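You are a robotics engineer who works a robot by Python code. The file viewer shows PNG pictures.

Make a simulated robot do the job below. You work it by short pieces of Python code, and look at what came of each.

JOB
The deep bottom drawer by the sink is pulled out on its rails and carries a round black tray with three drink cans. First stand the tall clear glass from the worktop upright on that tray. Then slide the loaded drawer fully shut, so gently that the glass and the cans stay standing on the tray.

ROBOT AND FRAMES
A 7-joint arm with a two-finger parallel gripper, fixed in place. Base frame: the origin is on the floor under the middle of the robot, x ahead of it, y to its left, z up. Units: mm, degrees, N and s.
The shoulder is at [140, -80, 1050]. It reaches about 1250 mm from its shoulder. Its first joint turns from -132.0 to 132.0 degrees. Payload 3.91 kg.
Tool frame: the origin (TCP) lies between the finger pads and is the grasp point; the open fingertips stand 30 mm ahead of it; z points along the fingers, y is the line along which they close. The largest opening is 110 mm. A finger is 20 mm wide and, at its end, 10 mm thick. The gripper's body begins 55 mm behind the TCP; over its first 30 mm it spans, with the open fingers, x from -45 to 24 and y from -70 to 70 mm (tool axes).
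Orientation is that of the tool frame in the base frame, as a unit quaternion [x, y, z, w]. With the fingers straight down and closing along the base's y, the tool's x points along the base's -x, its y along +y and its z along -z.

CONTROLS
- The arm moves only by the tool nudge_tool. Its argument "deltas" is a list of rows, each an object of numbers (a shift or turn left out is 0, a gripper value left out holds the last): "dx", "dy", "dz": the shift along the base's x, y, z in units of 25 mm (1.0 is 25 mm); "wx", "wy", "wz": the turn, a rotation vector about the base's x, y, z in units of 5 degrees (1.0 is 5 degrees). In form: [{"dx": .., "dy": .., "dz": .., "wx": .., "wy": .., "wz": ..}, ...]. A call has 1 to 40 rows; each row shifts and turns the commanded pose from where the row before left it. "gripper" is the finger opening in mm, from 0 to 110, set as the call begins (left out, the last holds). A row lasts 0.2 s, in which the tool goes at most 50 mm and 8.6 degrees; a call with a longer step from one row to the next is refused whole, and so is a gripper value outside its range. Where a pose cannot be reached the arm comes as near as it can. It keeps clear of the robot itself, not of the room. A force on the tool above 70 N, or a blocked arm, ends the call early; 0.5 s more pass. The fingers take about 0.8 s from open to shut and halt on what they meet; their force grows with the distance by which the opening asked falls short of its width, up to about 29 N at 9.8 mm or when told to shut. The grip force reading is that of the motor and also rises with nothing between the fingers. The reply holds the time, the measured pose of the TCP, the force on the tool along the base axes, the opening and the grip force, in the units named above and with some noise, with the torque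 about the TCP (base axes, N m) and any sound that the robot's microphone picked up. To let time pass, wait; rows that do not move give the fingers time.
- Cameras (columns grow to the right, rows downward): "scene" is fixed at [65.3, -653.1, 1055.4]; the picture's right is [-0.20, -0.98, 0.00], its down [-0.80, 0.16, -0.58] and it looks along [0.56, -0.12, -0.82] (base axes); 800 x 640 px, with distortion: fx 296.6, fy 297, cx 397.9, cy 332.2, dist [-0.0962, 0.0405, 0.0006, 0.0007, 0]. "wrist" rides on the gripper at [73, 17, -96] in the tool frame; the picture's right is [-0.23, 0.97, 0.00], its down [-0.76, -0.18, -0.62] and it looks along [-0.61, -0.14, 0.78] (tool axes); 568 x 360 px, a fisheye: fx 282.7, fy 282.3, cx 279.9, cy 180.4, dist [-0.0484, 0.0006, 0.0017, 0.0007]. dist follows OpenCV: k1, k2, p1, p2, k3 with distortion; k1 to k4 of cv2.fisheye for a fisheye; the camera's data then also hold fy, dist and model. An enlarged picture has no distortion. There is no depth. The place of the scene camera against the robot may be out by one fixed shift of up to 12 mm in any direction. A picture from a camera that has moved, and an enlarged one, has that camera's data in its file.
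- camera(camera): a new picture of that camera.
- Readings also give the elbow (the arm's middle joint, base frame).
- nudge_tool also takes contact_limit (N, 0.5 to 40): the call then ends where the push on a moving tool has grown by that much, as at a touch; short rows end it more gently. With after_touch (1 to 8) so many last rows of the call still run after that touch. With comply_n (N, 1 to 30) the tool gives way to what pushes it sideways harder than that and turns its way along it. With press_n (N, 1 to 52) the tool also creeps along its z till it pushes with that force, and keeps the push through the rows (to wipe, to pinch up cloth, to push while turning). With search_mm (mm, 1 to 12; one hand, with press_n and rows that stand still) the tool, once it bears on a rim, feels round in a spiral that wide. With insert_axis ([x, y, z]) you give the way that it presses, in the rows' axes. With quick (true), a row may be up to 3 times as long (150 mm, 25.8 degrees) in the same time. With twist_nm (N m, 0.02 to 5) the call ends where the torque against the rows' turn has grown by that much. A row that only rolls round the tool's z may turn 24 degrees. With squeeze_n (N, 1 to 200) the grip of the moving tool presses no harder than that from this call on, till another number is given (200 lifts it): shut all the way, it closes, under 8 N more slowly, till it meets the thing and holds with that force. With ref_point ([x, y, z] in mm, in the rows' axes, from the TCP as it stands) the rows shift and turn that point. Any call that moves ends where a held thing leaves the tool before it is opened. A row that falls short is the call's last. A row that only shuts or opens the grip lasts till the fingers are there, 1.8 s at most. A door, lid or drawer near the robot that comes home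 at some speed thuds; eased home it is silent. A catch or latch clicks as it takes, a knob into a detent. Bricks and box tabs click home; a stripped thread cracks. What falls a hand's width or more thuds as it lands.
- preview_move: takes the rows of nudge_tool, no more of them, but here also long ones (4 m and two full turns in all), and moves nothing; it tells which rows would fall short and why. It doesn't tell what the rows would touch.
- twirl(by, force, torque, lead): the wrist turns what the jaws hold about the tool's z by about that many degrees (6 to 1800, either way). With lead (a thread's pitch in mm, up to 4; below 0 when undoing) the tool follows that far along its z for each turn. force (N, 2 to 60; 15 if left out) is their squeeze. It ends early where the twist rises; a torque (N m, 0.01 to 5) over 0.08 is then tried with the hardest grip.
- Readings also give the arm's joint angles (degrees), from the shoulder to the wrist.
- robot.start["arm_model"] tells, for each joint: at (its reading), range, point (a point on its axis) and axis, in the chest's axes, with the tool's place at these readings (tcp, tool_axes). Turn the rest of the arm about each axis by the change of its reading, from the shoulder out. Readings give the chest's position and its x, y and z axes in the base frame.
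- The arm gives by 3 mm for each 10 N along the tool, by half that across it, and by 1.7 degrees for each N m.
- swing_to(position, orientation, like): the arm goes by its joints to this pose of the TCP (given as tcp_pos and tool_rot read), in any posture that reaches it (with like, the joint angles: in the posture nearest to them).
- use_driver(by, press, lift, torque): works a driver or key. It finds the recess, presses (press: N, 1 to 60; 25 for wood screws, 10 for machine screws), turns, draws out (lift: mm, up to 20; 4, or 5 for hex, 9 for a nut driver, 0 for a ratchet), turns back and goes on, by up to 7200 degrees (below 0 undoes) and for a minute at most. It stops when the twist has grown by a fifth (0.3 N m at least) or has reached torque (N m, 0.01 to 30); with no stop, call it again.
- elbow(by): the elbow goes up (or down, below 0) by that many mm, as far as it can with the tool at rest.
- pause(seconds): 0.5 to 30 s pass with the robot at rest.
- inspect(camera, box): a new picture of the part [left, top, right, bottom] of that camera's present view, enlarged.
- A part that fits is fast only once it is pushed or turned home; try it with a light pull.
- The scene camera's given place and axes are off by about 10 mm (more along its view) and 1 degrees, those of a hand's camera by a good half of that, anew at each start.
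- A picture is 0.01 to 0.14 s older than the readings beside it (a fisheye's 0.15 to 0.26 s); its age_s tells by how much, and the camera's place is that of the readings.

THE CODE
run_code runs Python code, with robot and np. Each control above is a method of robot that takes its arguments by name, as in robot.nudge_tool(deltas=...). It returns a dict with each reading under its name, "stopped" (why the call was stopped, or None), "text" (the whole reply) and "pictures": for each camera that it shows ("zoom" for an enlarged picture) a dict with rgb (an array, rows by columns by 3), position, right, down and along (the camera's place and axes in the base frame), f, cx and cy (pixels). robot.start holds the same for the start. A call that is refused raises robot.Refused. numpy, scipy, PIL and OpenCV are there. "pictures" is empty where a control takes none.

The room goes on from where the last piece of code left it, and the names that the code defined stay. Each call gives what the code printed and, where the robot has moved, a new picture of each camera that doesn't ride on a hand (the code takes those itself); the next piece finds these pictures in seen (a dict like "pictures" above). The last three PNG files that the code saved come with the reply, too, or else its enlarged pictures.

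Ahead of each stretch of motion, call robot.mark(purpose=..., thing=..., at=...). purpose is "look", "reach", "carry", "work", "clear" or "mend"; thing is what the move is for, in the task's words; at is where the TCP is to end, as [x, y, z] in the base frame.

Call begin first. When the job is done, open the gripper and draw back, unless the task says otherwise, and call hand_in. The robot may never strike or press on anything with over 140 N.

Request:
begin()

```text
The code runs in /workdir/runs/start0.
clock: 0.0
tcp_pos: [-47.9, -615.0, 1164.7]
tool_rot: [0.0, 1.0, 0.0, 0.0]
wrist_force: [-0.4, -0.5, 0.6]
torque: [-0.02, -0.01, 0.0]
grip_width: 109.9
gripper_force: 0.0
joint angles: [97.8, 7.5, -12.5, 112.6, 1.9, 60.1, -111.1]
elbow: [113.6, -192.4, 1582.2]
chest position: [139.8, -0.9, 1049.9]
chest axes: [[1.0, 0.0, 0.0], [0.0, 1.0, 0.0001], [0.0, -0.0001, 1.0]]
at 0 s; pictures: scene
```

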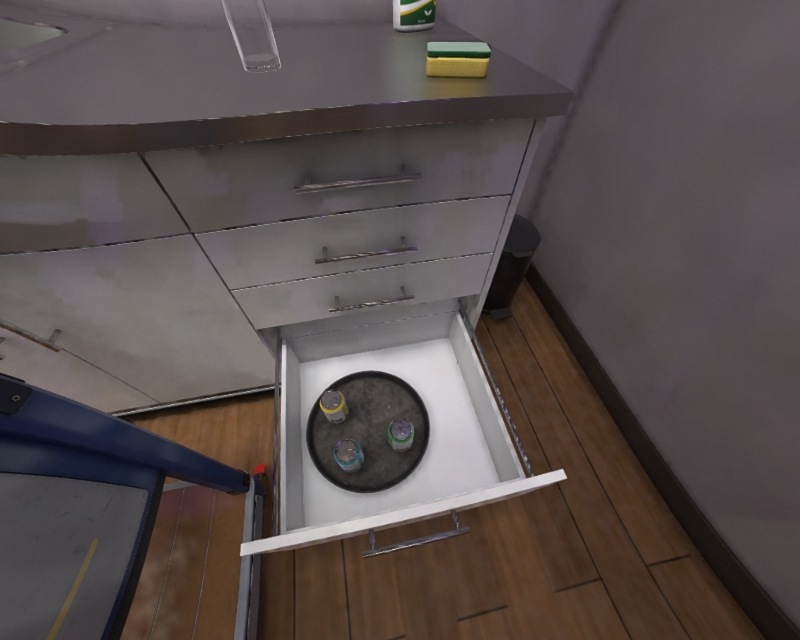

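```python
import json
print({k:v for k,v in robot.start.items() if k not in('pictures',)})
p=robot.start['pictures']['scene']
print({k:v for k,v in p.items() if k!='rgb'})
from PIL import Image
r=robot.camera(camera='wrist')
print(r['text'])
w0=r['pictures']['wrist']
print({k:v for k,v in w0.items() if k!='rgb'})
Image.fromarray(w0['rgb']).resize((1136,720),Image.LANCZOS).save('w0.png')
Image.fromarray(p['rgb']).resize((1600,1280),Image.LANCZOS).save('s0.png')
```

```text
{'stopped': None, 'text': 'clock: 0.0\ntcp_pos: [-47.9, -615.0, 1164.7]\ntool_rot: [0.0, 1.0, 0.0, 0.0]\nwrist_force: [-0.4, -0.5, 0.6]\ntorque: [-0.02, -0.01, 0.0]\ngrip_width: 109.9\ngripper_force: 0.0\njoint angles: [97.8, 7.5, -12.5, 112.6, 1.9, 60.1, -111.1]\nelbow: [113.6, -192.4, 1582.2]\nchest position: [139.8, -0.9, 1049.9]\nchest axes: [[1.0, 0.0, 0.0], [0.0, 1.0, 0.0001], [0.0, -0.0001, 1.0]]', 'clock': 0.0, 'tcp_pos': [-47.9, -615.0, 1164.7], 'tool_rot': [0.0, 1.0, 0.0, 0.0], 'wrist_force': [-0.4, -0.5, 0.6], 'torque': [-0.02, -0.01, 0.0], 'grip_width': 109.9, 'gripper_force': 0.0, 'joint angles': [97.8, 7.5, -12.5, 112.6, 1.9, 60.1, -111.1], 'elbow': [113.6, -192.4, 1582.2], 'chest position': [139.8, -0.9, 1049.9], 'chest axes': [[1.0, 0.0, 0.0], [0.0, 1.0, 0.0001], [0.0, -0.0001, 1.0]], 'arm_model': {'at': [97.76, 7.45, -12.52, 112.61, 1.89, 60.13, -111.13], 'range': [[-129.0, 129.0], [-84.0, 118.0], [-147.0, 147.0], [2.0, 147.0], [-164.0, 164.0], [-115.0, 115.0], [-172.0, 172.0]], 'point': [[0.0, -79.9, -169.8], [0.0, -79.9, 0.2], [-2.9, -100.8, 161.1], [-24.9, -190.8, 530.8], [-81.4, -341.2, 489.8], [-187.4, -615.8, 320.8], [-187.4, -615.8, 250.8]], 'axis': [[0.0, -0.0001, -1.0], [0.9908, -0.135, 0.0], [-0.0175, -0.1284, 0.9916], [0.9382, -0.3449, -0.0281], [-0.3122, -0.809, -0.4981], [0.9328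, -0.3604, 0.0005], [0.0005, -0.0001, -1.0]], 'slides': [False, False, False, False, False, False, False], 'tcp': [-187.3, -615.9, 115.8], 'tool_axes': [[-1.0, -0.0001, -0.0005], [-0.0001, 1.0, -0.0001], [0.0005, -0.0001, -1.0]]}}
{'position': array([  65.3, -653.1, 1055.4]), 'right': array([-0.2016, -0.9795,  0.    ]), 'down': array([-0.8011,  0.1649, -0.5754]), 'along': array([ 0.5636, -0.116 , -0.8179]), 'f': 296.6, 'cx': 397.9, 'cy': 332.2, 'fy': 297.0, 'dist': array([-0.0962,  0.0405,  0.0006,  0.0007,  0.    ]), 'model': 'radial', 'age_s': 0.048}
taken
{'position': array([-120. , -598.9, 1261.2]), 'right': array([2.248e-01, 9.745e-01, 2.000e-04]), 'down': array([ 0.7624, -0.1761,  0.6228]), 'along': array([ 0.6068, -0.1399, -0.7825]), 'f': 282.7, 'cx': 279.9, 'cy': 180.4, 'fy': 282.3, 'dist': array([-0.0484,  0.0006,  0.0017,  0.0007]), 'model': 'fisheye', 'age_s': 0.161}
at 0 s; pictures: w0.png, s0.png
```

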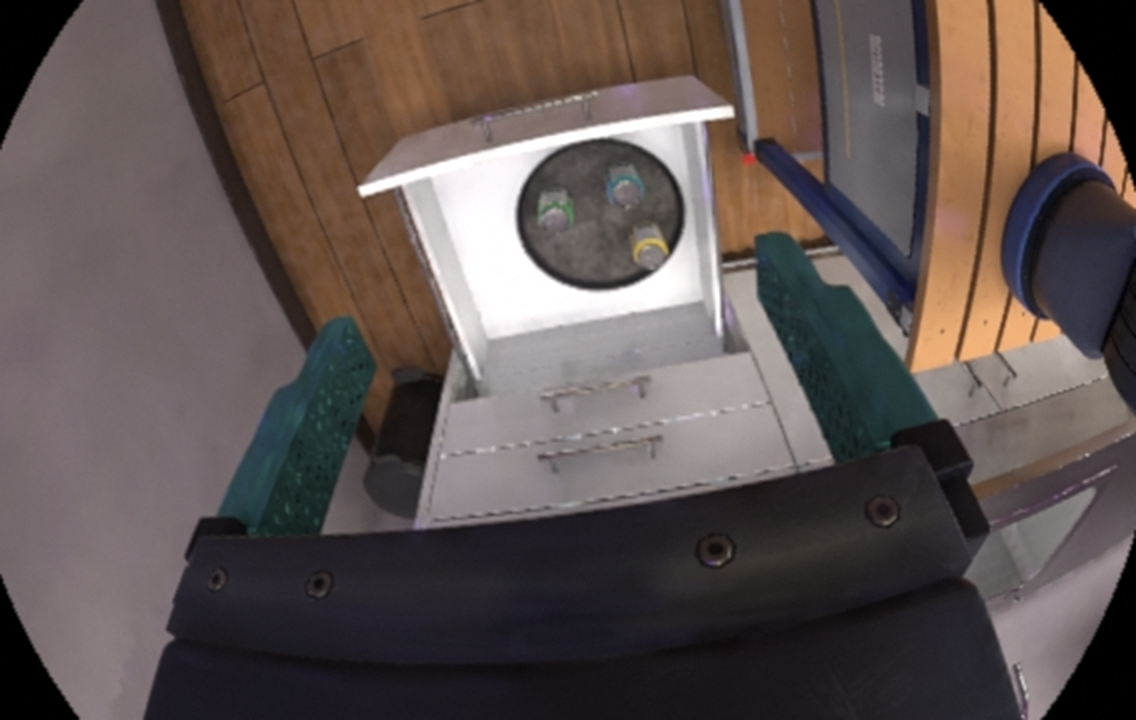

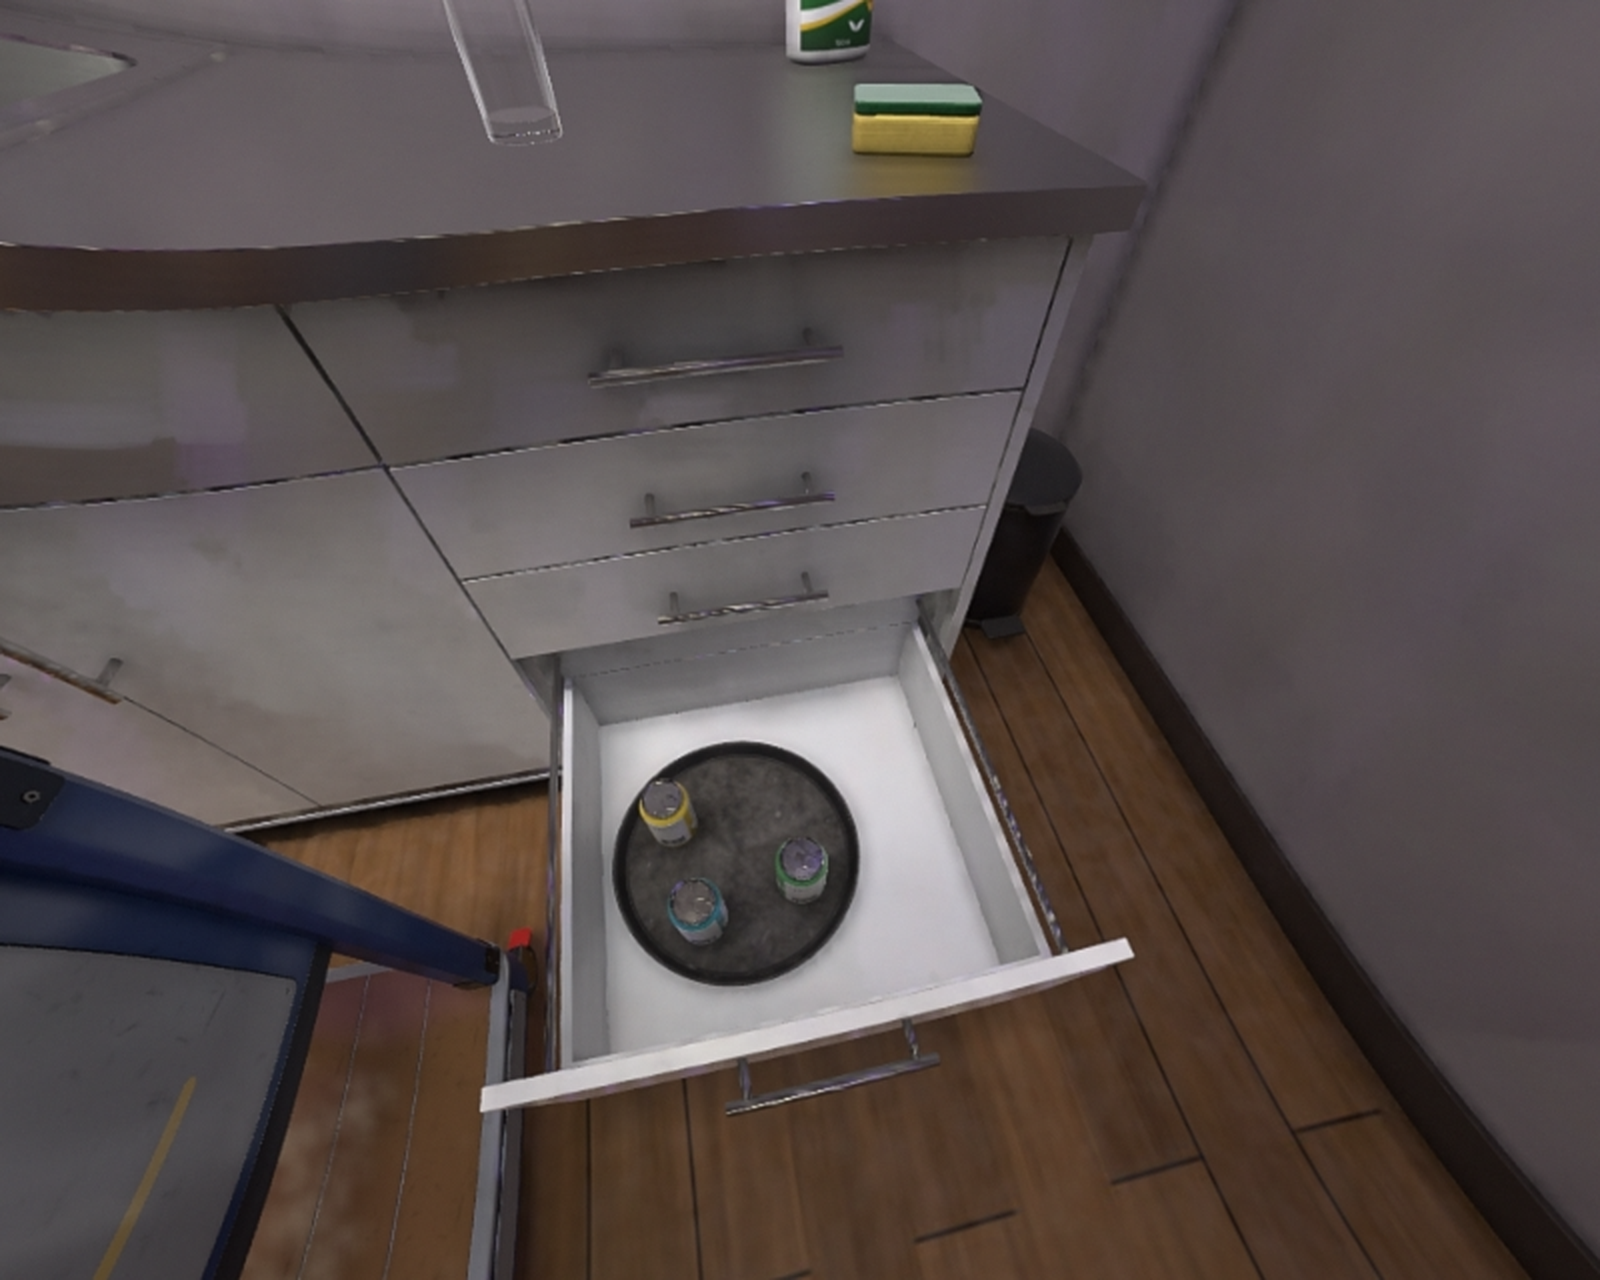

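```python
import cv2
from scipy.spatial.transform import Rotation as R
s0=robot.start['pictures']['scene']
def ray(p,u,v):
    fy=p.get('fy',p['f'])
    K=np.array([[p['f'],0,p['cx']],[0,fy,p['cy']],[0,0,1.]])
    pt=np.array([[[u,v]]],float)
    m=p.get('model')
    if m=='fisheye':
        xd=(u-p['cx'])/p['f'];yd=(v-p['cy'])/fy
        td=np.hypot(xd,yd);k=p['dist'];t=td
        for _ in range(30):
            t=td/(1+k[0]*t**2+k[1]*t**4+k[2]*t**6+k[3]*t**8)
        c=np.array([np.sin(t)*xd/max(td,1e-9),np.sin(t)*yd/max(td,1e-9),np.cos(t)])
    elif m=='radial':
        n=cv2.undistortPointsIter(pt,K,np.array(p['dist'],float),None,None,(3,100,1e-9))[0,0]
        c=np.array([n[0],n[1],1])
    else:
        c=np.array([(u-p['cx'])/p['f'],(v-p['cy'])/fy,1])
    d=c[0]*np.array(p['right'])+c[1]*np.array(p['down'])+c[2]*np.array(p['along'])
    return np.array(p['position'],float),d/np.linalg.norm(d)
def hit(p,u,v,val,ax=2):
    o,d=ray(p,u,v);return o+d*(val-o[ax])/d[ax]
def proj(p,X):
    X=np.atleast_2d(np.array(X,float))-np.array(p['position'])
    c=np.stack([X@np.array(p['right']),X@np.array(p['down']),X@np.array(p['along'])],1)
    fy=p.get('fy',p['f']);m=p.get('model')
    if m=='fisheye':
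        r=np.hypot(c[:,0],c[:,1]);t=np.arctan2(r,c[:,2]);k=p['dist']
        td=t*(1+k[0]*t**2+k[1]*t**4+k[2]*t**6+k[3]*t**8)
        x=c[:,0]/r*td;y=c[:,1]/r*td
    else:
        x=c[:,0]/c[:,2];y=c[:,1]/c[:,2]
        if m=='radial':
            k1,k2,p1,p2,k3=p['dist'];r2=x*x+y*y;g=1+k1*r2+k2*r2**2+k3*r2**3
            x,y=x*g+2*p1*x*y+p2*(r2+2*x*x),y*g+p1*(r2+2*y*y)+2*p2*x*y
    return np.stack([p['f']*x+p['cx'],fy*y+p['cy']],1)
def tri(*rays):
    A=np.zeros((3,3));b=np.zeros(3)
    for o,d in rays:
        M=np.eye(3)-np.outer(d,d);A+=M;b+=M@o
    X=np.linalg.solve(A,b)
    return X,[round(float(np.linalg.norm(np.cross(X-o,d))),1) for o,d in rays]
def zoom(cam,box,name):
    r=robot.inspect(camera=cam,box=box);z=r['pictures']['zoom']
    Image.fromarray(z['rgb']).save(name)
    print(name,z['rgb'].shape,{k:v for k,v in z.items() if k!='rgb'})
    return z
np.set_printoptions(precision=1,suppress=True)
zA=zoom('scene',[200,0,320,96],'zA.png')
zB=zoom('scene',[280,350,460,510],'zB.png')
zC=zoom('wrist',[245,55,355,155],'zC.png')
```

```text
zA.png (640, 800, 3) {'position': array([  65.3, -653.1, 1055.4]), 'right': array([-0.2, -1. ,  0. ]), 'down': array([-0.8,  0.2, -0.6]), 'along': array([ 0.6, -0.1, -0.8]), 'f': 1850.2, 'cx': 1313.3, 'cy': 2192.4, 'age_s': 0.048}
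zB.png (640, 800, 3) {'position': array([  65.3, -653.1, 1055.4]), 'right': array([-0.2, -1. ,  0. ]), 'down': array([-0.8,  0.2, -0.6]), 'along': array([ 0.6, -0.1, -0.8]), 'f': 1134.8, 'cx': 512.7, 'cy': -68.2, 'age_s': 0.048}
zC.png (568, 568, 3) {'position': array([-120. , -598.9, 1261.2]), 'right': array([0.2, 1. , 0. ]), 'down': array([ 0.8, -0.2,  0.6]), 'along': array([ 0.6, -0.1, -0.8]), 'f': 1315.4, 'cx': 177.1, 'cy': 669.8, 'age_s': 0.161}
at 0 s; pictures: zA.png, zB.png, zC.png
```

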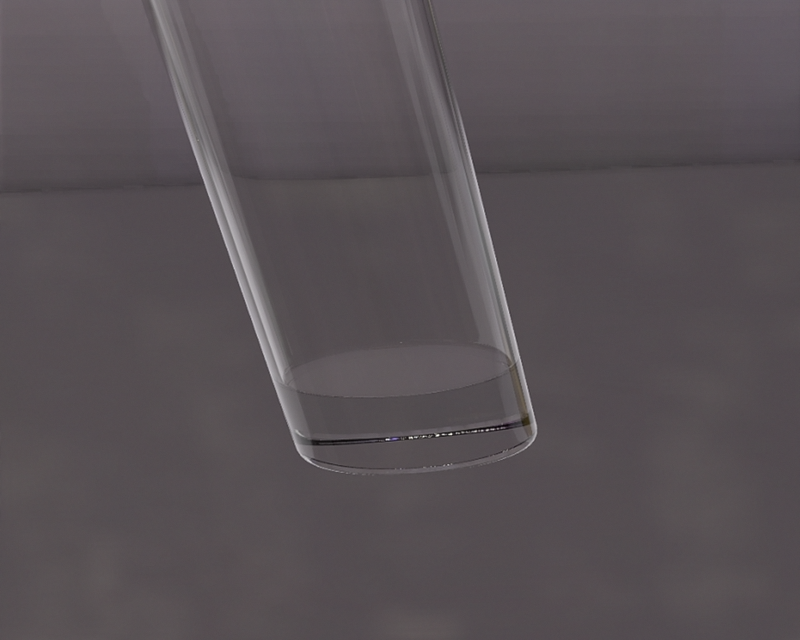

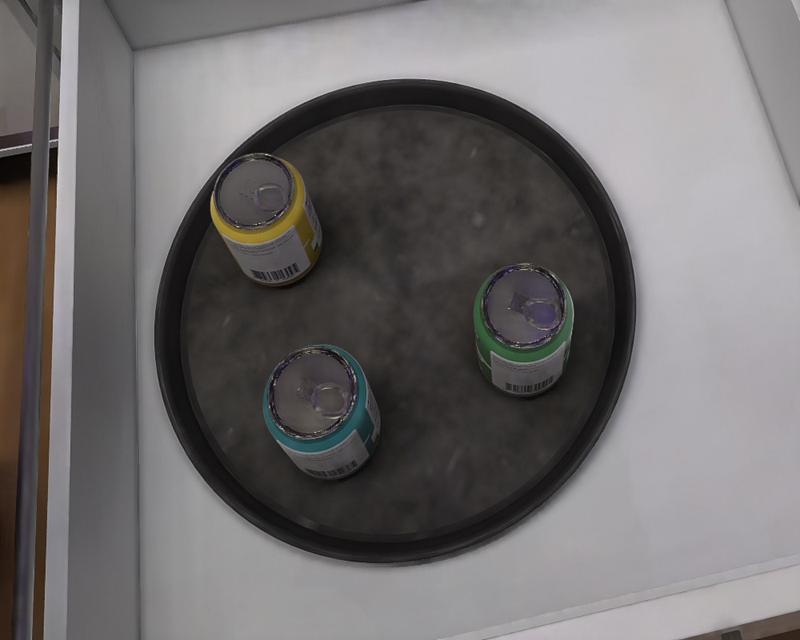

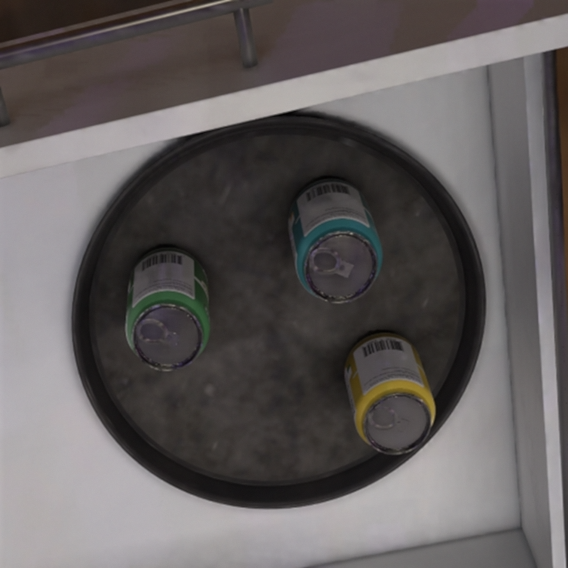

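```python
def S(u,v): return ray(s0,(u-.5)/2,(v-.5)/2)
def W(u,v): return ray(w0,(u-.5)/2,(v-.5)/2)
pairs={'frontL_out':((481,1111),(732,106)),'frontR_out':((1133,956),(359,186)),'frontL_in':((482,1088),(733,117)),'frontR_in':((1125,939),(363,196)),
'floor_backL':((600,725),(703,302)),'floor_backR':((897,675),(486,339)),
'd3_botL':((512,659),(750,352)),'d3_botR':((959,587),(449,404)),
'd3_topL':((462,581),(771,403)),'d3_topR':((986,504),(441,456)),
'd2_topL':((384,466),(797,467)),
'h3L':((658,622),(650,379)),'h3R':((828,595),(541,397)),'h2L':((630,524),(662,439)),'h2R':((834,497),(538,459)),
'h4L':((727,1109),(597,94)),'h4R':((938,1058),(473,123)),
'red':((520,938),(748,159))}
for k,(a,b) in pairs.items(): print(k,tri(S(*a),W(*b)))
for k,a,b in [('yellow',(254,191),(397,424)),('teal',(313,392),(340,266)),('green',(525,305),(167,336))]:
    print(k,tri(ray(zB,*a),ray(zC,*b)))
for z in (850,880,900,920):
    print(z,'glass',hit(zA,417,448,z),hit(zA,298,455,z),hit(zA,536,437,z),'edge',[hit(s0,u/2,v/2,z) for u,v in [(300,245),(700,210),(1146,184)]])
```

```text
frontL_out (array([  84.6, -400.3,  489.7]), [1.7, 1.7])
frontR_out (array([  81.5, -956.9,  495.9]), [3.7, 3.7])
frontL_in (array([  99.6, -402.6,  496. ]), [1.7, 1.7])
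frontR_in (array([  95.5, -951.1,  507.1]), [3.2, 3.2])
floor_backL (array([ 570.2, -442.5,  252.2]), [1.6, 1.6])
floor_backR (array([ 598. , -942.5,  200.7]), [0.4, 0.4])
d3_botL (array([ 537. , -398.5,  485.3]), [0.7, 0.7])
d3_botR (array([ 542.1, -970.8,  478.2]), [0.6, 0.6])
d3_topL (array([ 543.9, -395.6,  615.6]), [0.4, 0.4])
d3_topR (array([ 484.2, -933.1,  670.3]), [0.5, 0.5])
d2_topL (array([ 541.7, -393.4,  759.9]), [0.1, 0.1])
h3L (array([ 485.2, -589.2,  568.7]), [0.2, 0.2])
h3R (array([ 419.3, -754.2,  643.7]), [2.1, 2.1])
h2L (array([ 497.3, -587.6,  693.8]), [0.7, 0.7])
h2R (array([ 488.8, -774.6,  700.3]), [1.1, 1.1])
h4L (array([  47.9, -585.7,  436.3]), [2.7, 2.7])
h4R (array([  46.7, -771.5,  451.5]), [3.7, 3.7])
red (array([ 298.1, -290.1,  149.2]), [1.4, 1.4])
yellow (array([ 377.4, -545.5,  366.1]), [3.1, 3.1])
teal (array([ 246.9, -569.5,  365.3]), [3.1, 3.1])
green (array([ 268.3, -699.1,  372. ]), [3.2, 3.2])
850 glass [1121.8 -501.7  850. ] [1120.9 -455.8  850. ] [1128.9 -548.1  850. ] edge [array([ 780.4, -317.7,  850. ]), array([ 782.9, -700.5,  850. ]), array([  778.8, -1204.8,   850. ])]
880 glass [ 967.5 -523.8  880. ] [ 966.7 -484.6  880. ] [ 973.5 -563.4  880. ] edge [array([ 675.9, -366.7,  880. ]), array([ 678.1, -693.5,  880. ]), array([  674.6, -1124.2,   880. ])]
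900 glass [ 864.6 -538.5  900. ] [ 863.9 -503.8  900. ] [ 870.  -573.7  900. ] edge [array([ 606.3, -399.3,  900. ]), array([ 608.2, -688.9,  900. ]), array([  605.1, -1070.5,   900. ])]
920 glass [ 761.7 -553.3  920. ] [ 761.1 -523.   920. ] [ 766.4 -583.9  920. ] edge [array([ 536.7, -432. ,  920. ]), array([ 538.3, -684.3,  920. ]), array([  535.7, -1016.8,   920. ])]
at 0 s; pictures: none, as the robot has not moved
```

```python
R0=R.from_quat([0,1,0,0])
def ori(tilt,az,roll=0):
    # fingers lean by tilt toward azimuth az; roll about the vertical first
    return R.from_euler('z',az,degrees=True)*R.from_euler('y',-tilt,degrees=True)*R.from_euler('z',roll,degrees=True)*R0
def row(p0,r0,p1,r1,**kw):
    d=(np.array(p1,float)-np.array(p0,float))/25;w=(r1*r0.inv()).as_rotvec(degrees=True)/5
    return dict(dx=float(d[0]),dy=float(d[1]),dz=float(d[2]),wx=float(w[0]),wy=float(w[1]),wz=float(w[2]),**kw)
cmd_p=np.array(robot.start['tcp_pos']);cmd_r=R0
def prev(poses):
    rows=[];p,r=cmd_p,cmd_r
    for p1,r1 in poses:
        rows.append(row(p,r,p1,r1));p,r=p1,r1
    o=robot.preview_move(deltas=rows);print(o['text']);return o
seq=[([560,-565,1200],ori(30,0)),([740,-556,1070],ori(30,0)),([720,-556,1130],ori(30,0)),([380,-660,1100],ori(30,-30)),([380,-660,390],ori(30,-45)),([320,-620,600],ori(30,-45)),([-20,-680,600],ori(50,0,-90)),([35,-680,440],ori(60,0,-90)),([490,-680,440],ori(60,0,-90))]
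for i in (1,2,4,5,7,8,9):
    print('---',i);o=prev(seq[:i])
print(o.keys())
print('top of view at glass',hit(s0,243,0,740,0))
for X0 in (530,540,550):
    print(X0,[hit(s0,(u-.5)/2,(v-.5)/2,X0,0) for u,v in [(512,659),(959,587),(462,581),(986,504),(384,466),(1024,388),(1072,238)]])
zD=zoom('wrist',[440,220,568,360],'zD.png')
zE=zoom('scene',[330,470,490,580],'zE.png')
```

```text
--- 1
every row is in reach
--- 2
every row is in reach
--- 4
every row is in reach
--- 5
every row is in reach
--- 7
every row is in reach
--- 8
every row is in reach
--- 9
every row is in reach
dict_keys(['stopped', 'text', 'every row is in reach', 'pictures'])
top of view at glass [ 740.  -557.6  996.8]
530 [array([ 530. , -402.1,  492.8]), array([ 530. , -962.5,  493.9]), array([ 530. , -402.9,  627.8]), array([ 530. , -963.2,  629. ]), array([ 530. , -399.9,  767.3]), array([ 530. , -964.8,  766.3]), array([ 530. , -965.3,  890.1])]
540 [array([ 540. , -396.7,  480.6]), array([ 540. , -969.2,  481.8]), array([ 540. , -397.5,  618.6]), array([ 540. , -969.9,  619.9]), array([ 540. , -394.4,  761.1]), array([ 540. , -971.5,  760.1]), array([ 540. , -972. ,  886.5])]
550 [array([ 550. , -391.3,  468.5]), array([ 550. , -975.8,  469.7]), array([ 550. , -392.1,  609.4]), array([ 550. , -976.5,  610.7]), array([ 550. , -389. ,  754.9]), array([ 550. , -978.2,  753.9]), array([ 550. , -978.7,  883. ])]
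zD.png (568, 568, 3) {'position': array([-120. , -598.9, 1261.2]), 'right': array([0.2, 1. , 0. ]), 'down': array([ 0.8, -0.2,  0.6]), 'along': array([ 0.6, -0.1, -0.8]), 'f': 286.6, 'cx': -46.7, 'cy': -46.7, 'age_s': 0.161}
zE.png (640, 800, 3) {'position': array([  65.3, -653.1, 1055.4]), 'right': array([-0.2, -1. ,  0. ]), 'down': array([-0.8,  0.2, -0.6]), 'along': array([ 0.6, -0.1, -0.8]), 'f': 1406.6, 'cx': 340.3, 'cy': -631.0, 'age_s': 0.048}
at 0 s; pictures: scene, zD.png, zE.png
```

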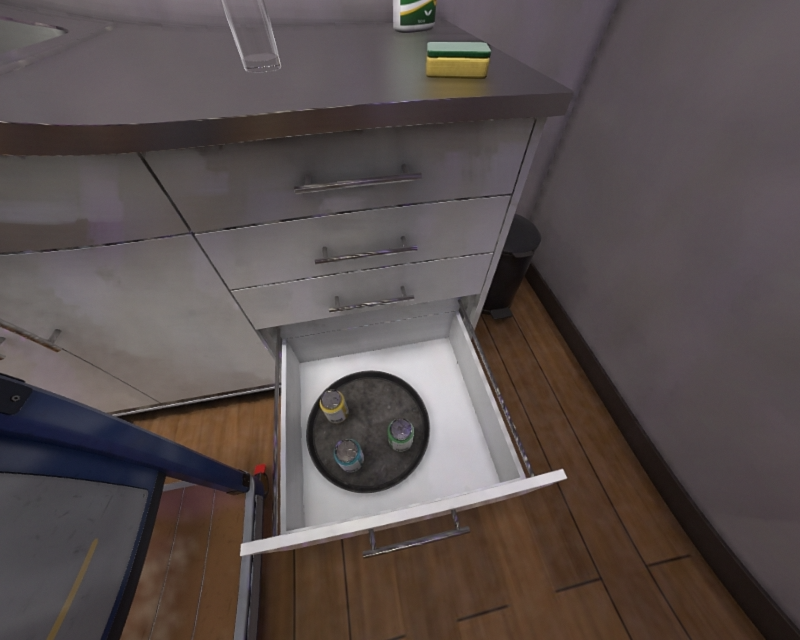

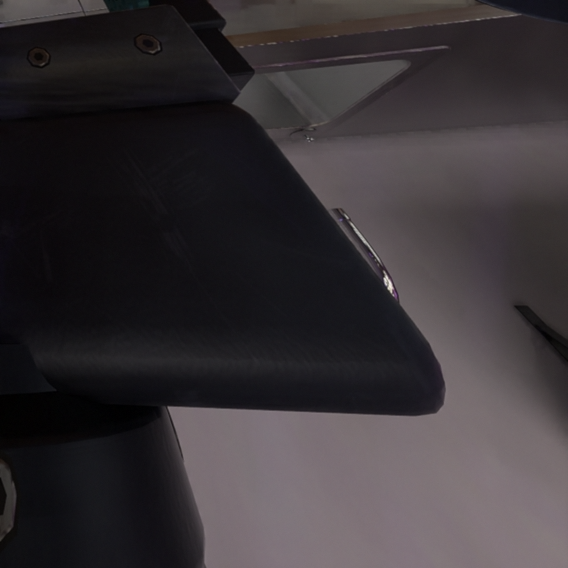

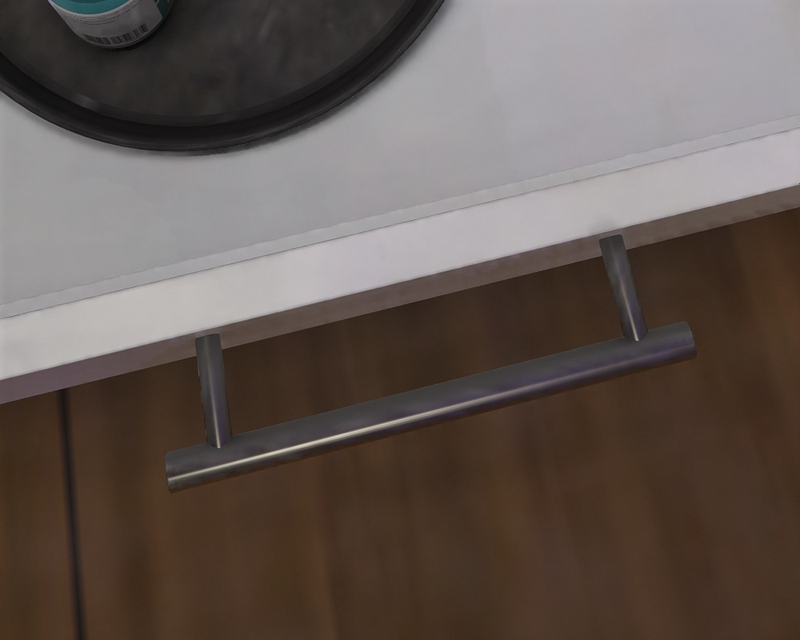

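```python
from scipy.interpolate import PchipInterpolator
from scipy.spatial.transform import Slerp
def path_rows(ctrl,rots,rs,vmax=46,nin=3,nout=4,wmax=8.0):
    """ctrl: Bezier control points or dense polyline; rots at path fractions rs"""
    P=np.array(ctrl,float)
    if len(P)<30:
        t=np.linspace(0,1,400)[:,None,None];Q=np.repeat(P[None],400,0)
        while Q.shape[1]>1: Q=Q[:,:-1]*(1-t)+Q[:,1:]*t
        P=Q[:,0]
    s=np.r_[0,np.cumsum(np.linalg.norm(np.diff(P,axis=0),axis=1))];L=s[-1]
    sl=Slerp(rs,R.concatenate(rots))
    n=2
    while True:
        k=np.arange(n)
        v=np.minimum(1,np.minimum((k+.7)/(nin+.7),(n-k-.5)/(nout+.5)))
        f=np.r_[0,np.cumsum(v)/v.sum()];f[-1]=1
        pts=np.stack([np.interp(f*L,s,P[:,i]) for i in range(3)],1);rr=sl(np.clip(f,0,1))
        ang=np.degrees((rr[1:]*rr[:-1].inv()).magnitude()).max()
        if np.diff(f).max()*L<=vmax and ang<=wmax: break
        n+=1
    return [row(pts[i],rr[i],pts[i+1],rr[i+1]) for i in range(n)],pts,rr
def run(rows,grip=None,**kw):
    global cmd_p,cmd_r,last
    if grip is not None: kw['gripper']=grip
    last=robot.nudge_tool(deltas=rows,**kw)
    if last['stopped'] is None:
        for q in rows:
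            cmd_p=cmd_p+25*np.array([q.get('dx',0),q.get('dy',0),q.get('dz',0)])
            cmd_r=R.from_rotvec(5*np.array([q.get('wx',0),q.get('wy',0),q.get('wz',0)]),degrees=True)*cmd_r
    else:
        cmd_p=np.array(last['tcp_pos']);cmd_r=R.from_quat(last['tool_rot'])
    print(last['text']);print('cmd',cmd_p)
    return last
def wpic(name):
    p=robot.camera(camera='wrist')['pictures']['wrist']
    Image.fromarray(p['rgb']).resize((1136,720),Image.LANCZOS).save(name);return p
tgt=np.array([570,-560,1200.])
rows,pts,rr=path_rows([cmd_p,[200,-595,1225],[450,-565,1235],tgt],[cmd_r,ori(30,0)],[0,1])
print(len(rows),robot.preview_move(deltas=rows)['text'])
robot.mark(purpose='reach',thing='tall clear glass',at=[740,-556,1070])
run(rows)
w1=wpic('w1.png')
```

```text
18 every row is in reach
clock: 4.0
tcp_pos: [569.0, -560.3, 1199.5]
tool_rot: [0.0, 0.966, -0.001, 0.257]
wrist_force: [1.0, -1.4, 0.6]
torque: [-0.02, 0.01, -0.02]
grip_width: 109.9
gripper_force: 0.1
joint angles: [67.8, 8.4, 13.5, 110.5, 30.5, 47.4, -73.0]
elbow: [198.2, -187.8, 1579.1]
joints allow a turn about the tool's z of: [250.0, -100.0]
chest position: [139.8, -0.9, 1049.9]
chest axes: [[1.0, 0.0, 0.0], [0.0, 1.0, 0.0001], [0.0, -0.0001, 1.0]]
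cmd [ 570. -560. 1200.]
at 4 s; pictures: scene, w1.png
```

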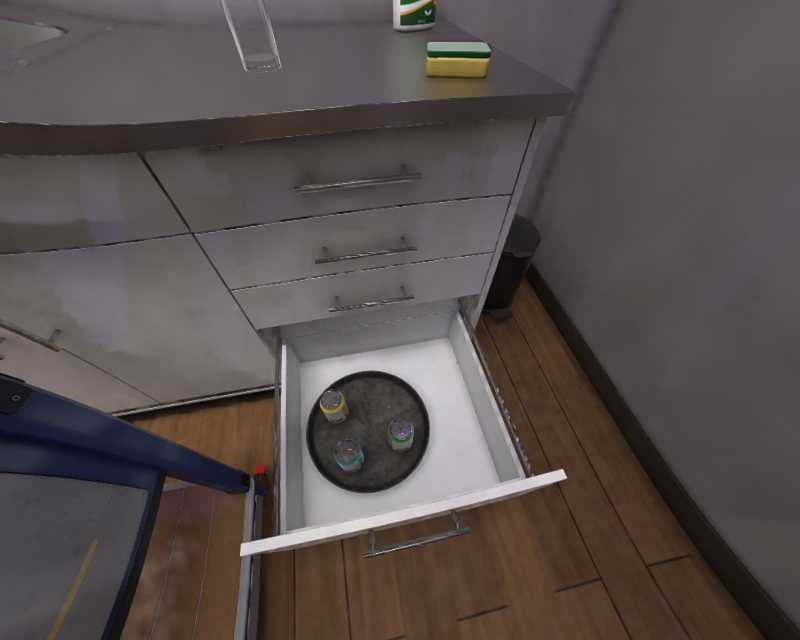

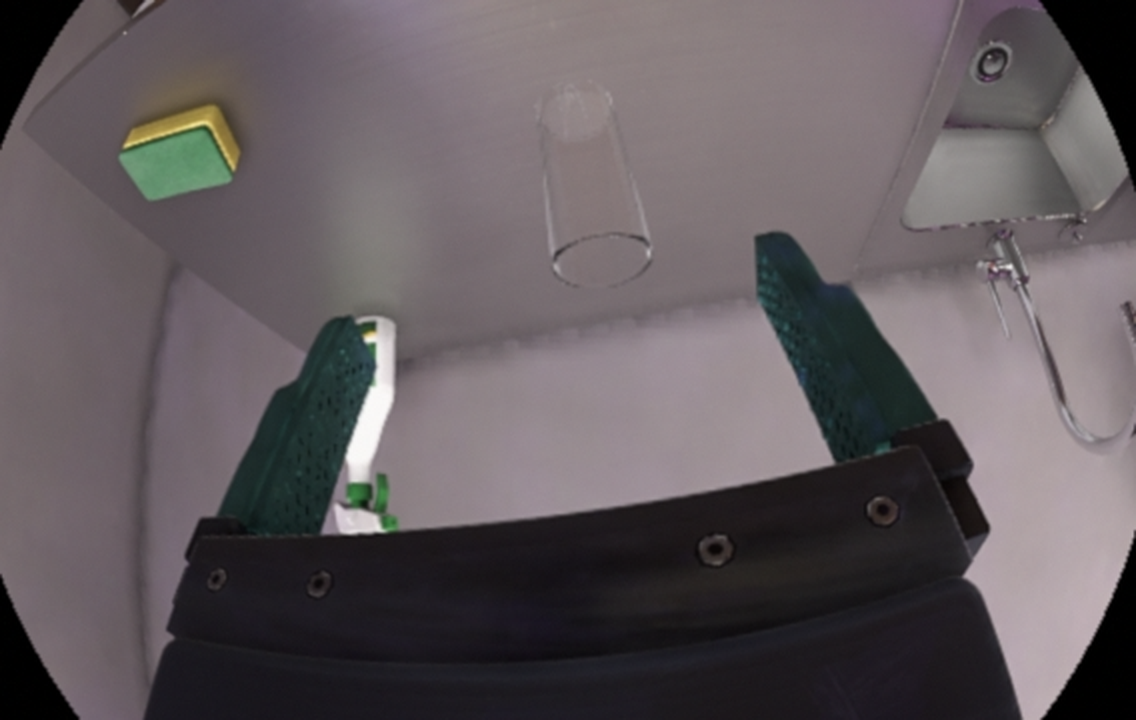

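```python
zF=zoom('wrist',[235,32,355,152],'zF.png')
zG=zoom('wrist',[0,0,130,130],'zG.png')
zH=zoom('scene',[410,10,590,154],'zH.png')
```

```text
zF.png (568, 568, 3) {'position': array([ 458.8, -541.7, 1246.1]), 'right': array([0.2, 1. , 0.1]), 'down': array([ 0.4, -0.2,  0.9]), 'along': array([ 0.9, -0.1, -0.4]), 'f': 1116.8, 'cx': 212.4, 'cy': 680.6, 'age_s': 0.177}
zG.png (568, 568, 3) {'position': array([ 458.8, -541.7, 1246.1]), 'right': array([0.2, 1. , 0.1]), 'down': array([ 0.4, -0.2,  0.9]), 'along': array([ 0.9, -0.1, -0.4]), 'f': 292.7, 'cx': 627.5, 'cy': 627.5, 'age_s': 0.177}
zH.png (640, 800, 3) {'position': array([  65.3, -653.1, 1055.4]), 'right': array([-0.2, -1. ,  0. ]), 'down': array([-0.8,  0.2, -0.6]), 'along': array([ 0.6, -0.1, -0.8]), 'f': 1202.2, 'cx': -37.4, 'cy': 1385.0, 'age_s': 0.064}
at 4 s; pictures: zF.png, zG.png, zH.png
```

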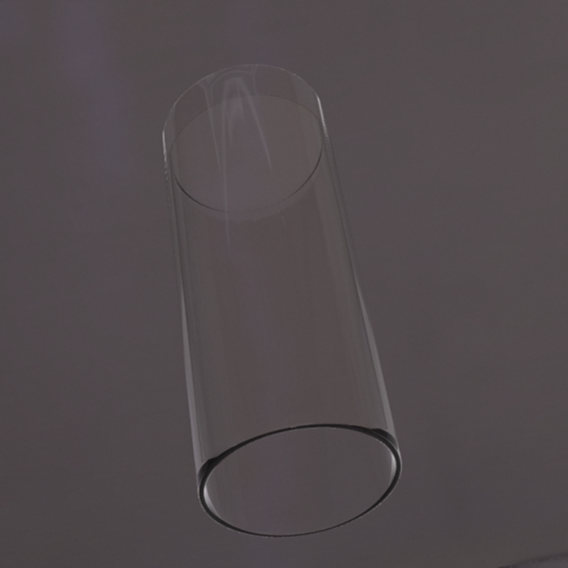

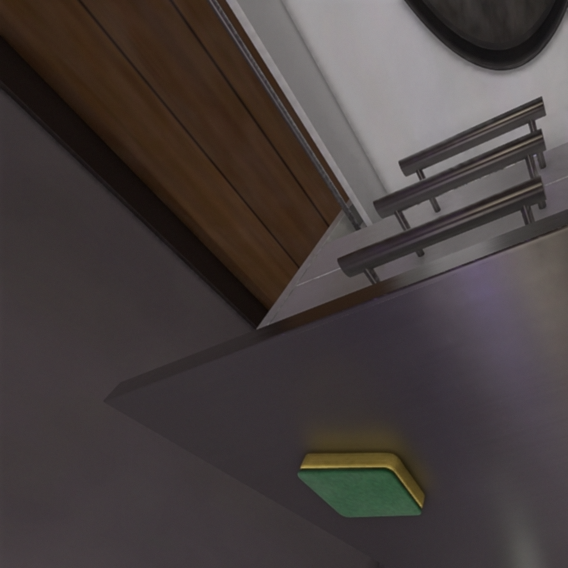

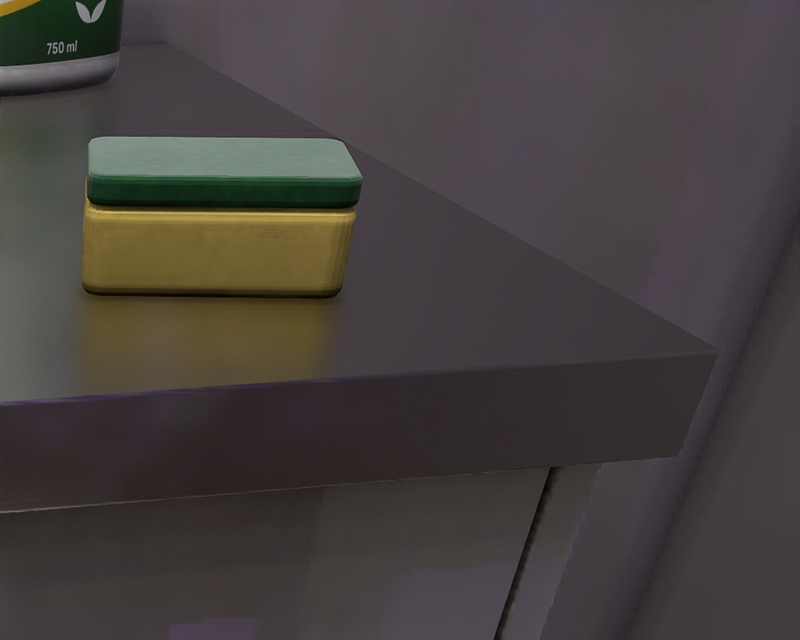

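```python
from scipy.optimize import least_squares
print('corner',tri(ray(zG,104,401),ray(zH,718,349)))
print('sponge near-right bottom',tri(ray(zG,304,453),ray(zH,340,297)),'near-left',tri(ray(zG,398,452),ray(zH,85,294)))
print('h1R',tri(ray(zG,343,267),S(843,351)),'h1L',tri(ray(zG,543,187),S(589,381)))
print('h2R',tri(ray(zG,378,210),S(834,497)),'h2L',tri(ray(zG,543,138),S(630,524)))
print('h3R',tri(ray(zG,402,169),S(828,595)),'h3L',tri(ray(zG,544,105),S(658,622)))
def circ(p,pts,z):
    P=np.array([hit(p,u,v,z)[:2] for u,v in pts])
    A=np.c_[2*P,np.ones(len(P))];s=np.linalg.lstsq(A,(P**2).sum(1),rcond=None)[0]
    r=np.sqrt(s[2]+s[0]**2+s[1]**2);return np.array([s[0],s[1],r,np.std(np.linalg.norm(P-s[:2],axis=1))])
rim=[(197,490),(206,461),(250,438),(290,427),(330,423),(380,429),(402,462),(392,492),(350,521),(300,535),(270,537),(225,526),(204,508)]
base=[(163,135),(175,104),(200,79),(225,67),(250,64),(280,68),(305,81),(320,99)]
inner=[(170,160),(178,183),(200,204),(230,213),(262,210),(295,194),(315,170),(323,140),(310,112),(260,95),(200,112)]
baseS=[(299,455),(320,467),(360,473),(400,473),(450,469),(500,459),(530,446),(537,432)]
innerS=[(283,384),(310,394),(350,398),(400,396),(450,389),(500,374),(514,361),(480,346),(400,344),(330,356)]
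for z in (915,920,925,930): print('base',z,circ(zF,base,z),circ(zA,baseS,z))
for z in (930,935,940,945): print('inner',z,circ(zF,inner,z),circ(zA,innerS,z))
for z in (1070,1080,1090,1100): print('rim',z,circ(zF,rim,z))
```

```text
corner (array([  532.2, -1006.7,   915. ]), [10.3, 10.3])
sponge near-right bottom (array([ 612.4, -902.1,  917.3]), [8.4, 8.4]) near-left (array([ 638.1, -810.8,  917.3]), [8.5, 8.5])
h1R (array([ 537.3, -783.9,  809.3]), [6.6, 6.6]) h1L (array([ 538.8, -580.5,  810.2]), [0.9, 0.9])
h2R (array([ 540.4, -785.9,  654.4]), [5.4, 5.4]) h2L (array([ 540.3, -580.6,  658.4]), [0.8, 0.8])
h3R (array([ 542.1, -787.1,  500.8]), [4.8, 4.8]) h3L (array([ 542.6, -579.8,  501.6]), [0.7, 0.7])
base 915 [ 760.4 -553.    29.4    0.2] [ 794.8 -549.7   32.2    0.3]
base 920 [ 755.8 -552.8   29.     0.2] [ 768.8 -553.3   31.     0.3]
base 925 [ 751.3 -552.7   28.5    0.2] [ 742.8 -557.    29.9    0.3]
base 930 [ 746.7 -552.5   28.1    0.2] [ 716.9 -560.7   28.7    0.2]
inner 930 [ 755.5 -552.9   26.2    0.6] [ 790.9 -550.3   29.4    1. ]
inner 935 [ 750.8 -552.7   25.8    0.6] [ 762.  -554.4   28.2    0.9]
inner 940 [ 746.1 -552.5   25.3    0.6] [ 733.1 -558.5   27.     0.9]
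inner 945 [ 741.4 -552.3   24.9    0.6] [ 704.1 -562.6   25.9    0.9]
rim 1070 [ 746.8 -553.1   30.7    0.8]
rim 1080 [ 730.4 -552.5   29.     0.7]
rim 1090 [ 714.1 -551.8   27.3    0.7]
rim 1100 [ 697.7 -551.2   25.5    0.6]
at 4 s; pictures: none, as the robot has not moved
```

```python
zI=zoom('scene',[270,150,480,318],'zI.png')
zJ=zoom('wrist',[50,40,130,110],'zJ.png')
zK=zoom('wrist',[120,90,460,280],'zK.png')
```

```text
zI.png (640, 800, 3) {'position': array([  65.3, -653.1, 1055.4]), 'right': array([-0.2, -1. ,  0. ]), 'down': array([-0.8,  0.2, -0.6]), 'along': array([ 0.6, -0.1, -0.8]), 'f': 1075.0, 'cx': 488.5, 'cy': 691.3, 'age_s': 0.064}
zJ.png (568, 568, 3) {'position': array([ 458.8, -541.7, 1246.1]), 'right': array([0.2, 1. , 0.1]), 'down': array([ 0.4, -0.2,  0.9]), 'along': array([ 0.9, -0.1, -0.4]), 'f': 800.0, 'cx': 1058.9, 'cy': 723.1, 'age_s': 0.177}
zK.png (568, 568, 3) {'position': array([ 458.8, -541.7, 1246.1]), 'right': array([0.2, 1. , 0.1]), 'down': array([ 0.4, -0.2,  0.9]), 'along': array([ 0.9, -0.1, -0.4]), 'f': 378.6, 'cx': 260.4, 'cy': 275.1, 'age_s': 0.177}
at 4 s; pictures: zI.png, zJ.png, zK.png
```

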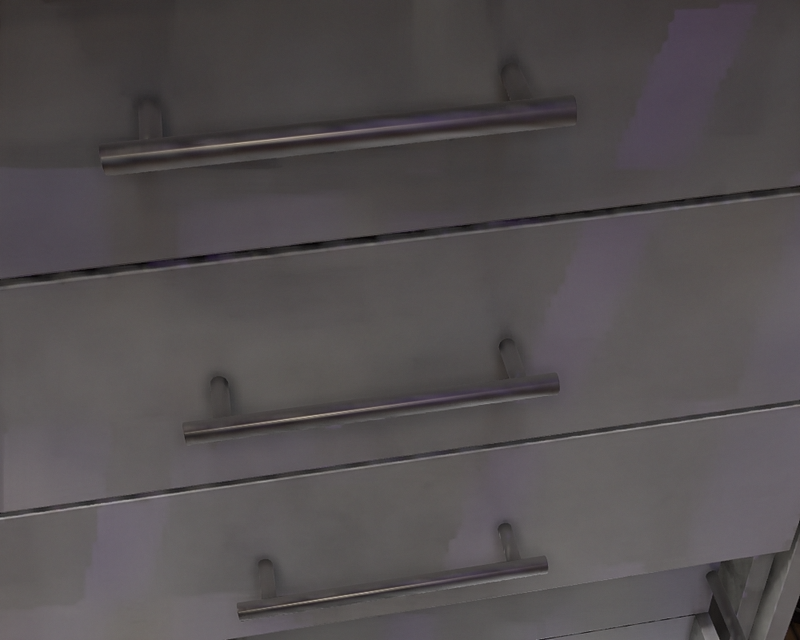

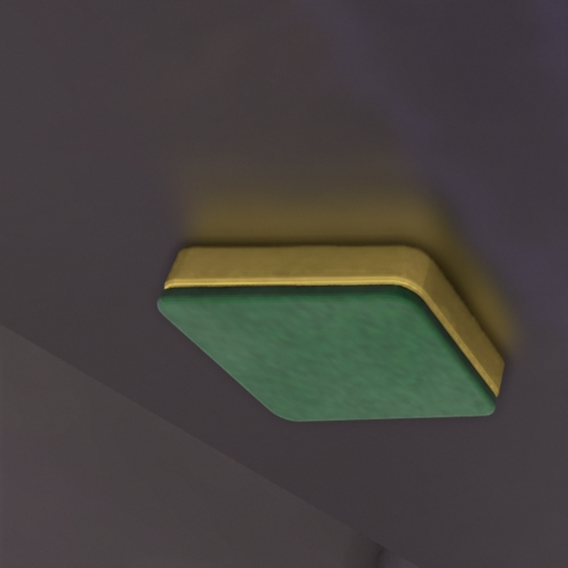

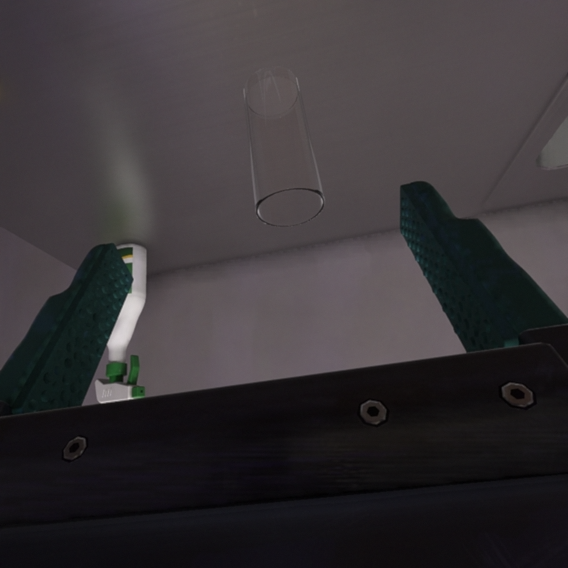

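```python
def iswrist(p): return np.linalg.norm(np.array(p['position'])-s0['position'])>1
def corr(p,c):
    q=dict(p);A=np.stack([p['right'],p['down'],p['along']],1)
    k=c[6:12] if iswrist(p) else c[:6]
    B=A@R.from_rotvec(k[:3],degrees=True).as_matrix()
    q['right'],q['down'],q['along']=B.T;q['position']=np.array(p['position'])+A@k[3:];return q
h=lambda u,v:((u-.5)/2,(v-.5)/2)
obs={}
def add(k,p,uv,sig): obs.setdefault(k,[]).append((p,uv,sig))
for k,(a,b) in pairs.items():
    if k[0]!='h': add(k,s0,h(*a),.8)
    add(k,w0,h(*b),.9)
for k,a,b in [('yellow',(254,191),(397,424)),('teal',(313,392),(340,266)),('green',(525,305),(167,336)),('floor_backL',(134,51),(521,527))]:
    add(k,zB,a,1.5);add(k,zC,b,1.5)
for k,a,b in [('h1R',(576,110),(343,267)),('h1L',(102,161),(543,187)),('h2R',(558,383),(378,210)),('h2L',(185,433),(543,138)),('h3R',(547,564),(402,169)),('h3L',(238,611),(544,105))]:
    add(k,zI,a,1.5);add(k,zG,b,2)
add('h4L',zE,(168,472),2);add('h4R',zE,(692,339),2)
add('corner',zG,(104,401),2);add('corner',zH,(718,349),2)
add('cornerB',zG,(121,383),2);add('cornerB',zH,(679,456),2)
add('sponge',zJ,(340,366),5);add('sponge',zH,(221,157),3)
add('post4L',zC,(249,62),3);add('post4L',zE,(208,338),3)
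circles={'base':[(zF,base),(zA,baseS)],'rim':[(zF,rim)]}
def solve():
    keys=list(obs)
    X0=np.array([tri(*[ray(p,*uv) for p,uv,_ in obs[k]])[0] for k in keys])
    def res(v):
        c=v[:12];g=v[12:18];X=dict(zip(keys,v[18:].reshape(-1,3)))
        out=list(c/np.array([.7,.7,.7,8,8,12,.4,.4,.4,3.5,3.5,5]))
        cache={}
        def C(p):
            if id(p) not in cache: cache[id(p)]=corr(p,c)
            return cache[id(p)]
        for k in keys:
            for p,uv,s in obs[k]: out+=list((proj(C(p),X[k])[0]-uv)/s)
        for nm,z,r in (('base',g[2],g[3]),('rim',g[4],g[5])):
            for p,pts in circles[nm]:
                for u,w in pts: out.append((np.linalg.norm(hit(C(p),u,w,z)[:2]-g[:2])-r)/(.8 if iswrist(p) else 1.5))
        for a,b,ax in [('h1L','h2L',(0,1)),('h2L','h3L',(0,1)),('h1R','h2R',(0,1)),('h2R','h3R',(0,1)),('h1L','h1R',(2,)),('h2L','h2R',(2,)),('h3L','h3R',(2,)),('h4L','h4R',(2,)),
          ('d3_botL','d3_botR',(2,)),('d3_topL','d3_topR',(2,)),('d3_botL','d3_topL',(0,1)),('d3_botR','d3_topR',(0,1)),('d3_topL','d2_topL',(0,1)),('frontL_out','frontR_out',(2,)),('frontL_in','frontR_in',(2,)),('frontL_in','frontL_out',(2,)),('floor_backL','floor_backR',(2,)),('yellow','teal',(2,)),('green','teal',(2,)),('corner','cornerB',(0,1)),('post4L','h4L',(2,))]:
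            for i in ax: out.append((X[a][i]-X[b][i])/1.)
        out.append((X['d3_botL'][2]-3-X['frontL_out'][2])/1.5)
        out.append((X['corner'][2]-g[2])/1.)
        return np.array(out)
    s=least_squares(res,np.r_[np.zeros(12),755,-553,920,29,1065,31,X0.ravel()],loss='soft_l1')
    cov=np.linalg.inv(s.jac.T@s.jac);sd=np.sqrt(np.diag(cov))
    print('cost',s.cost,len(s.fun),'cal',np.round(s.x[:12],2).tolist());print('glass',s.x[12:18],sd[12:18])
    X=dict(zip(keys,s.x[18:].reshape(-1,3)))
    for k,e in zip(keys,sd[18:].reshape(-1,3)): print(k,X[k],e,[np.round(proj(corr(p,s.x[:12]),X[k])[0]-uv,1).tolist() for p,uv,_ in obs[k]])
    return s.x[:12],s.x[12:18],X
cal,gl,X=solve()
T=R.from_quat(last['tool_rot']);tp=np.array(last['tcp_pos'])
for c in (np.zeros(12),cal):
    print([proj(corr(zK,c),tp+T.apply([x,y,30]))[0] for y in (-55,55) for x in (-10,10)])
```

```text
cost 14.361260663118088 192 cal [0.19, -0.15, 0.04, -2.5, 3.39, 19.89, 0.23, 0.1, -0.38, -0.46, 0.83, -2.29]
glass [ 764.7 -553.7  907.    30.3 1057.7   32.6] [7.3 3.5 6.  0.7 4.9 0.4]
frontL_out [  95.5 -384.2  436.1] [ 5.8  5.9 11.6] [[0.2, 0.1], [0.4, 0.3]]
frontR_out [  95.3 -981.7  436. ] [ 5.6  6.3 11.6] [[0.1, 0.1], [0.3, 0.4]]
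frontL_in [ 112.  -383.8  436.1] [ 5.8  5.9 11.6] [[0.2, -0.0], [0.6, -0.2]]
frontR_in [ 111.4 -981.6  436.2] [ 5.7  6.4 11.6] [[-0.0, -0.1], [-0.1, -0.3]]
floor_backL [ 614.9 -426.1  177.3] [19.6  7.6 27.7] [[0.3, 0.6], [0.4, -0.2], [-0.3, -0.9], [-0.2, -0.3]]
floor_backR [ 613.3 -943.   177.3] [19.5 10.7 27.8] [[0.5, 0.2], [1.2, 0.3]]
d3_botL [ 571.7 -382.8  439. ] [11.   6.  11.6] [[-0.1, 0.2], [0.3, 0.2]]
d3_botR [ 572.7 -982.   439. ] [11.4  6.9 11.7] [[0.3, -0.0], [1.0, -0.1]]
d3_topL [ 571.6 -382.6  582.7] [11.   6.   9.9] [[-0.6, 0.3], [0.1, -0.1]]
d3_topR [ 572.7 -982.   582.7] [11.4  6.9  9.9] [[-0.2, 0.1], [-0.4, 0.3]]
d2_topL [ 571.3 -381.9  732.3] [10.9  6.1  8. ] [[0.4, -0.3], [-0.7, 0.1]]
h3L [ 537.  -582.5  506. ] [6.1 3.8 8.5] [[1.0, 0.2], [0.4, 0.4], [-0.2, 0.1]]
h3R [ 536.6 -785.1  505.9] [6.  4.3 8.5] [[-0.2, 0.5], [-0.2, -0.1], [-0.6, -0.4]]
h2L [ 536.8 -582.6  653.3] [6.  3.7 7.4] [[0.4, 0.1], [-0.1, 0.3], [0.4, 0.4]]
h2R [ 536.6 -785.1  653.3] [5.9 4.2 7.4] [[-0.0, -0.2], [0.1, -0.1], [-0.9, 0.0]]
h4L [  56.2 -583.   387.3] [ 5.6  4.3 13.4] [[0.1, 0.6], [0.1, 0.2]]
h4R [  55.9 -783.3  387.3] [ 5.5  4.6 13.4] [[-0.4, -0.1], [-0.2, -0.0]]
red [ 325.8 -262.2   64.1] [14.6 17.  43.5] [[0.3, 0.3], [0.7, 0.5]]
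yellow [ 407.2 -538.5  305.1] [ 9.9  4.6 15.7] [[-0.5, -0.8], [-0.6, -1.0]]
teal [ 268.2 -564.7  305. ] [ 7.8  4.4 15.7] [[-0.4, 0.1], [-0.6, 0.1]]
green [ 294.  -703.2  305. ] [ 8.2  4.1 15.7] [[-0.5, -0.1], [-0.6, -0.1]]
h1R [ 536.4 -785.4  800.2] [5.9 4.2 6.5] [[-0.4, 0.3], [-0.3, 0.8]]
h1L [ 536.8 -582.4  800. ] [6.  3.6 6.5] [[0.3, -0.3], [0.2, -0.3]]
corner [  534.6 -1008.1   906.9] [5.5 5.4 6. ] [[-0.1, 0.7], [0.7, 0.3]]
cornerB [  534.4 -1008.7   877.1] [5.5 5.5 6.2] [[0.1, -0.9], [-0.8, -0.5]]
sponge [ 658.5 -867.7  938.7] [6.6 4.9 5.9] [[1.7, -1.7], [0.5, -0.3]]
post4L [  93.1 -603.3  387.3] [ 5.8  4.2 13.4] [[0.6, -0.5], [0.4, -0.3]]
[array([134. , 270.4]), array([111.7, 230.6]), array([404.1, 217.7]), array([404.2, 168.3])]
[array([136.2, 269.3]), array([114.8, 229.7]), array([402.6, 219. ]), array([402.9, 170.4])]
at 4 s; pictures: none, as the robot has not moved
```

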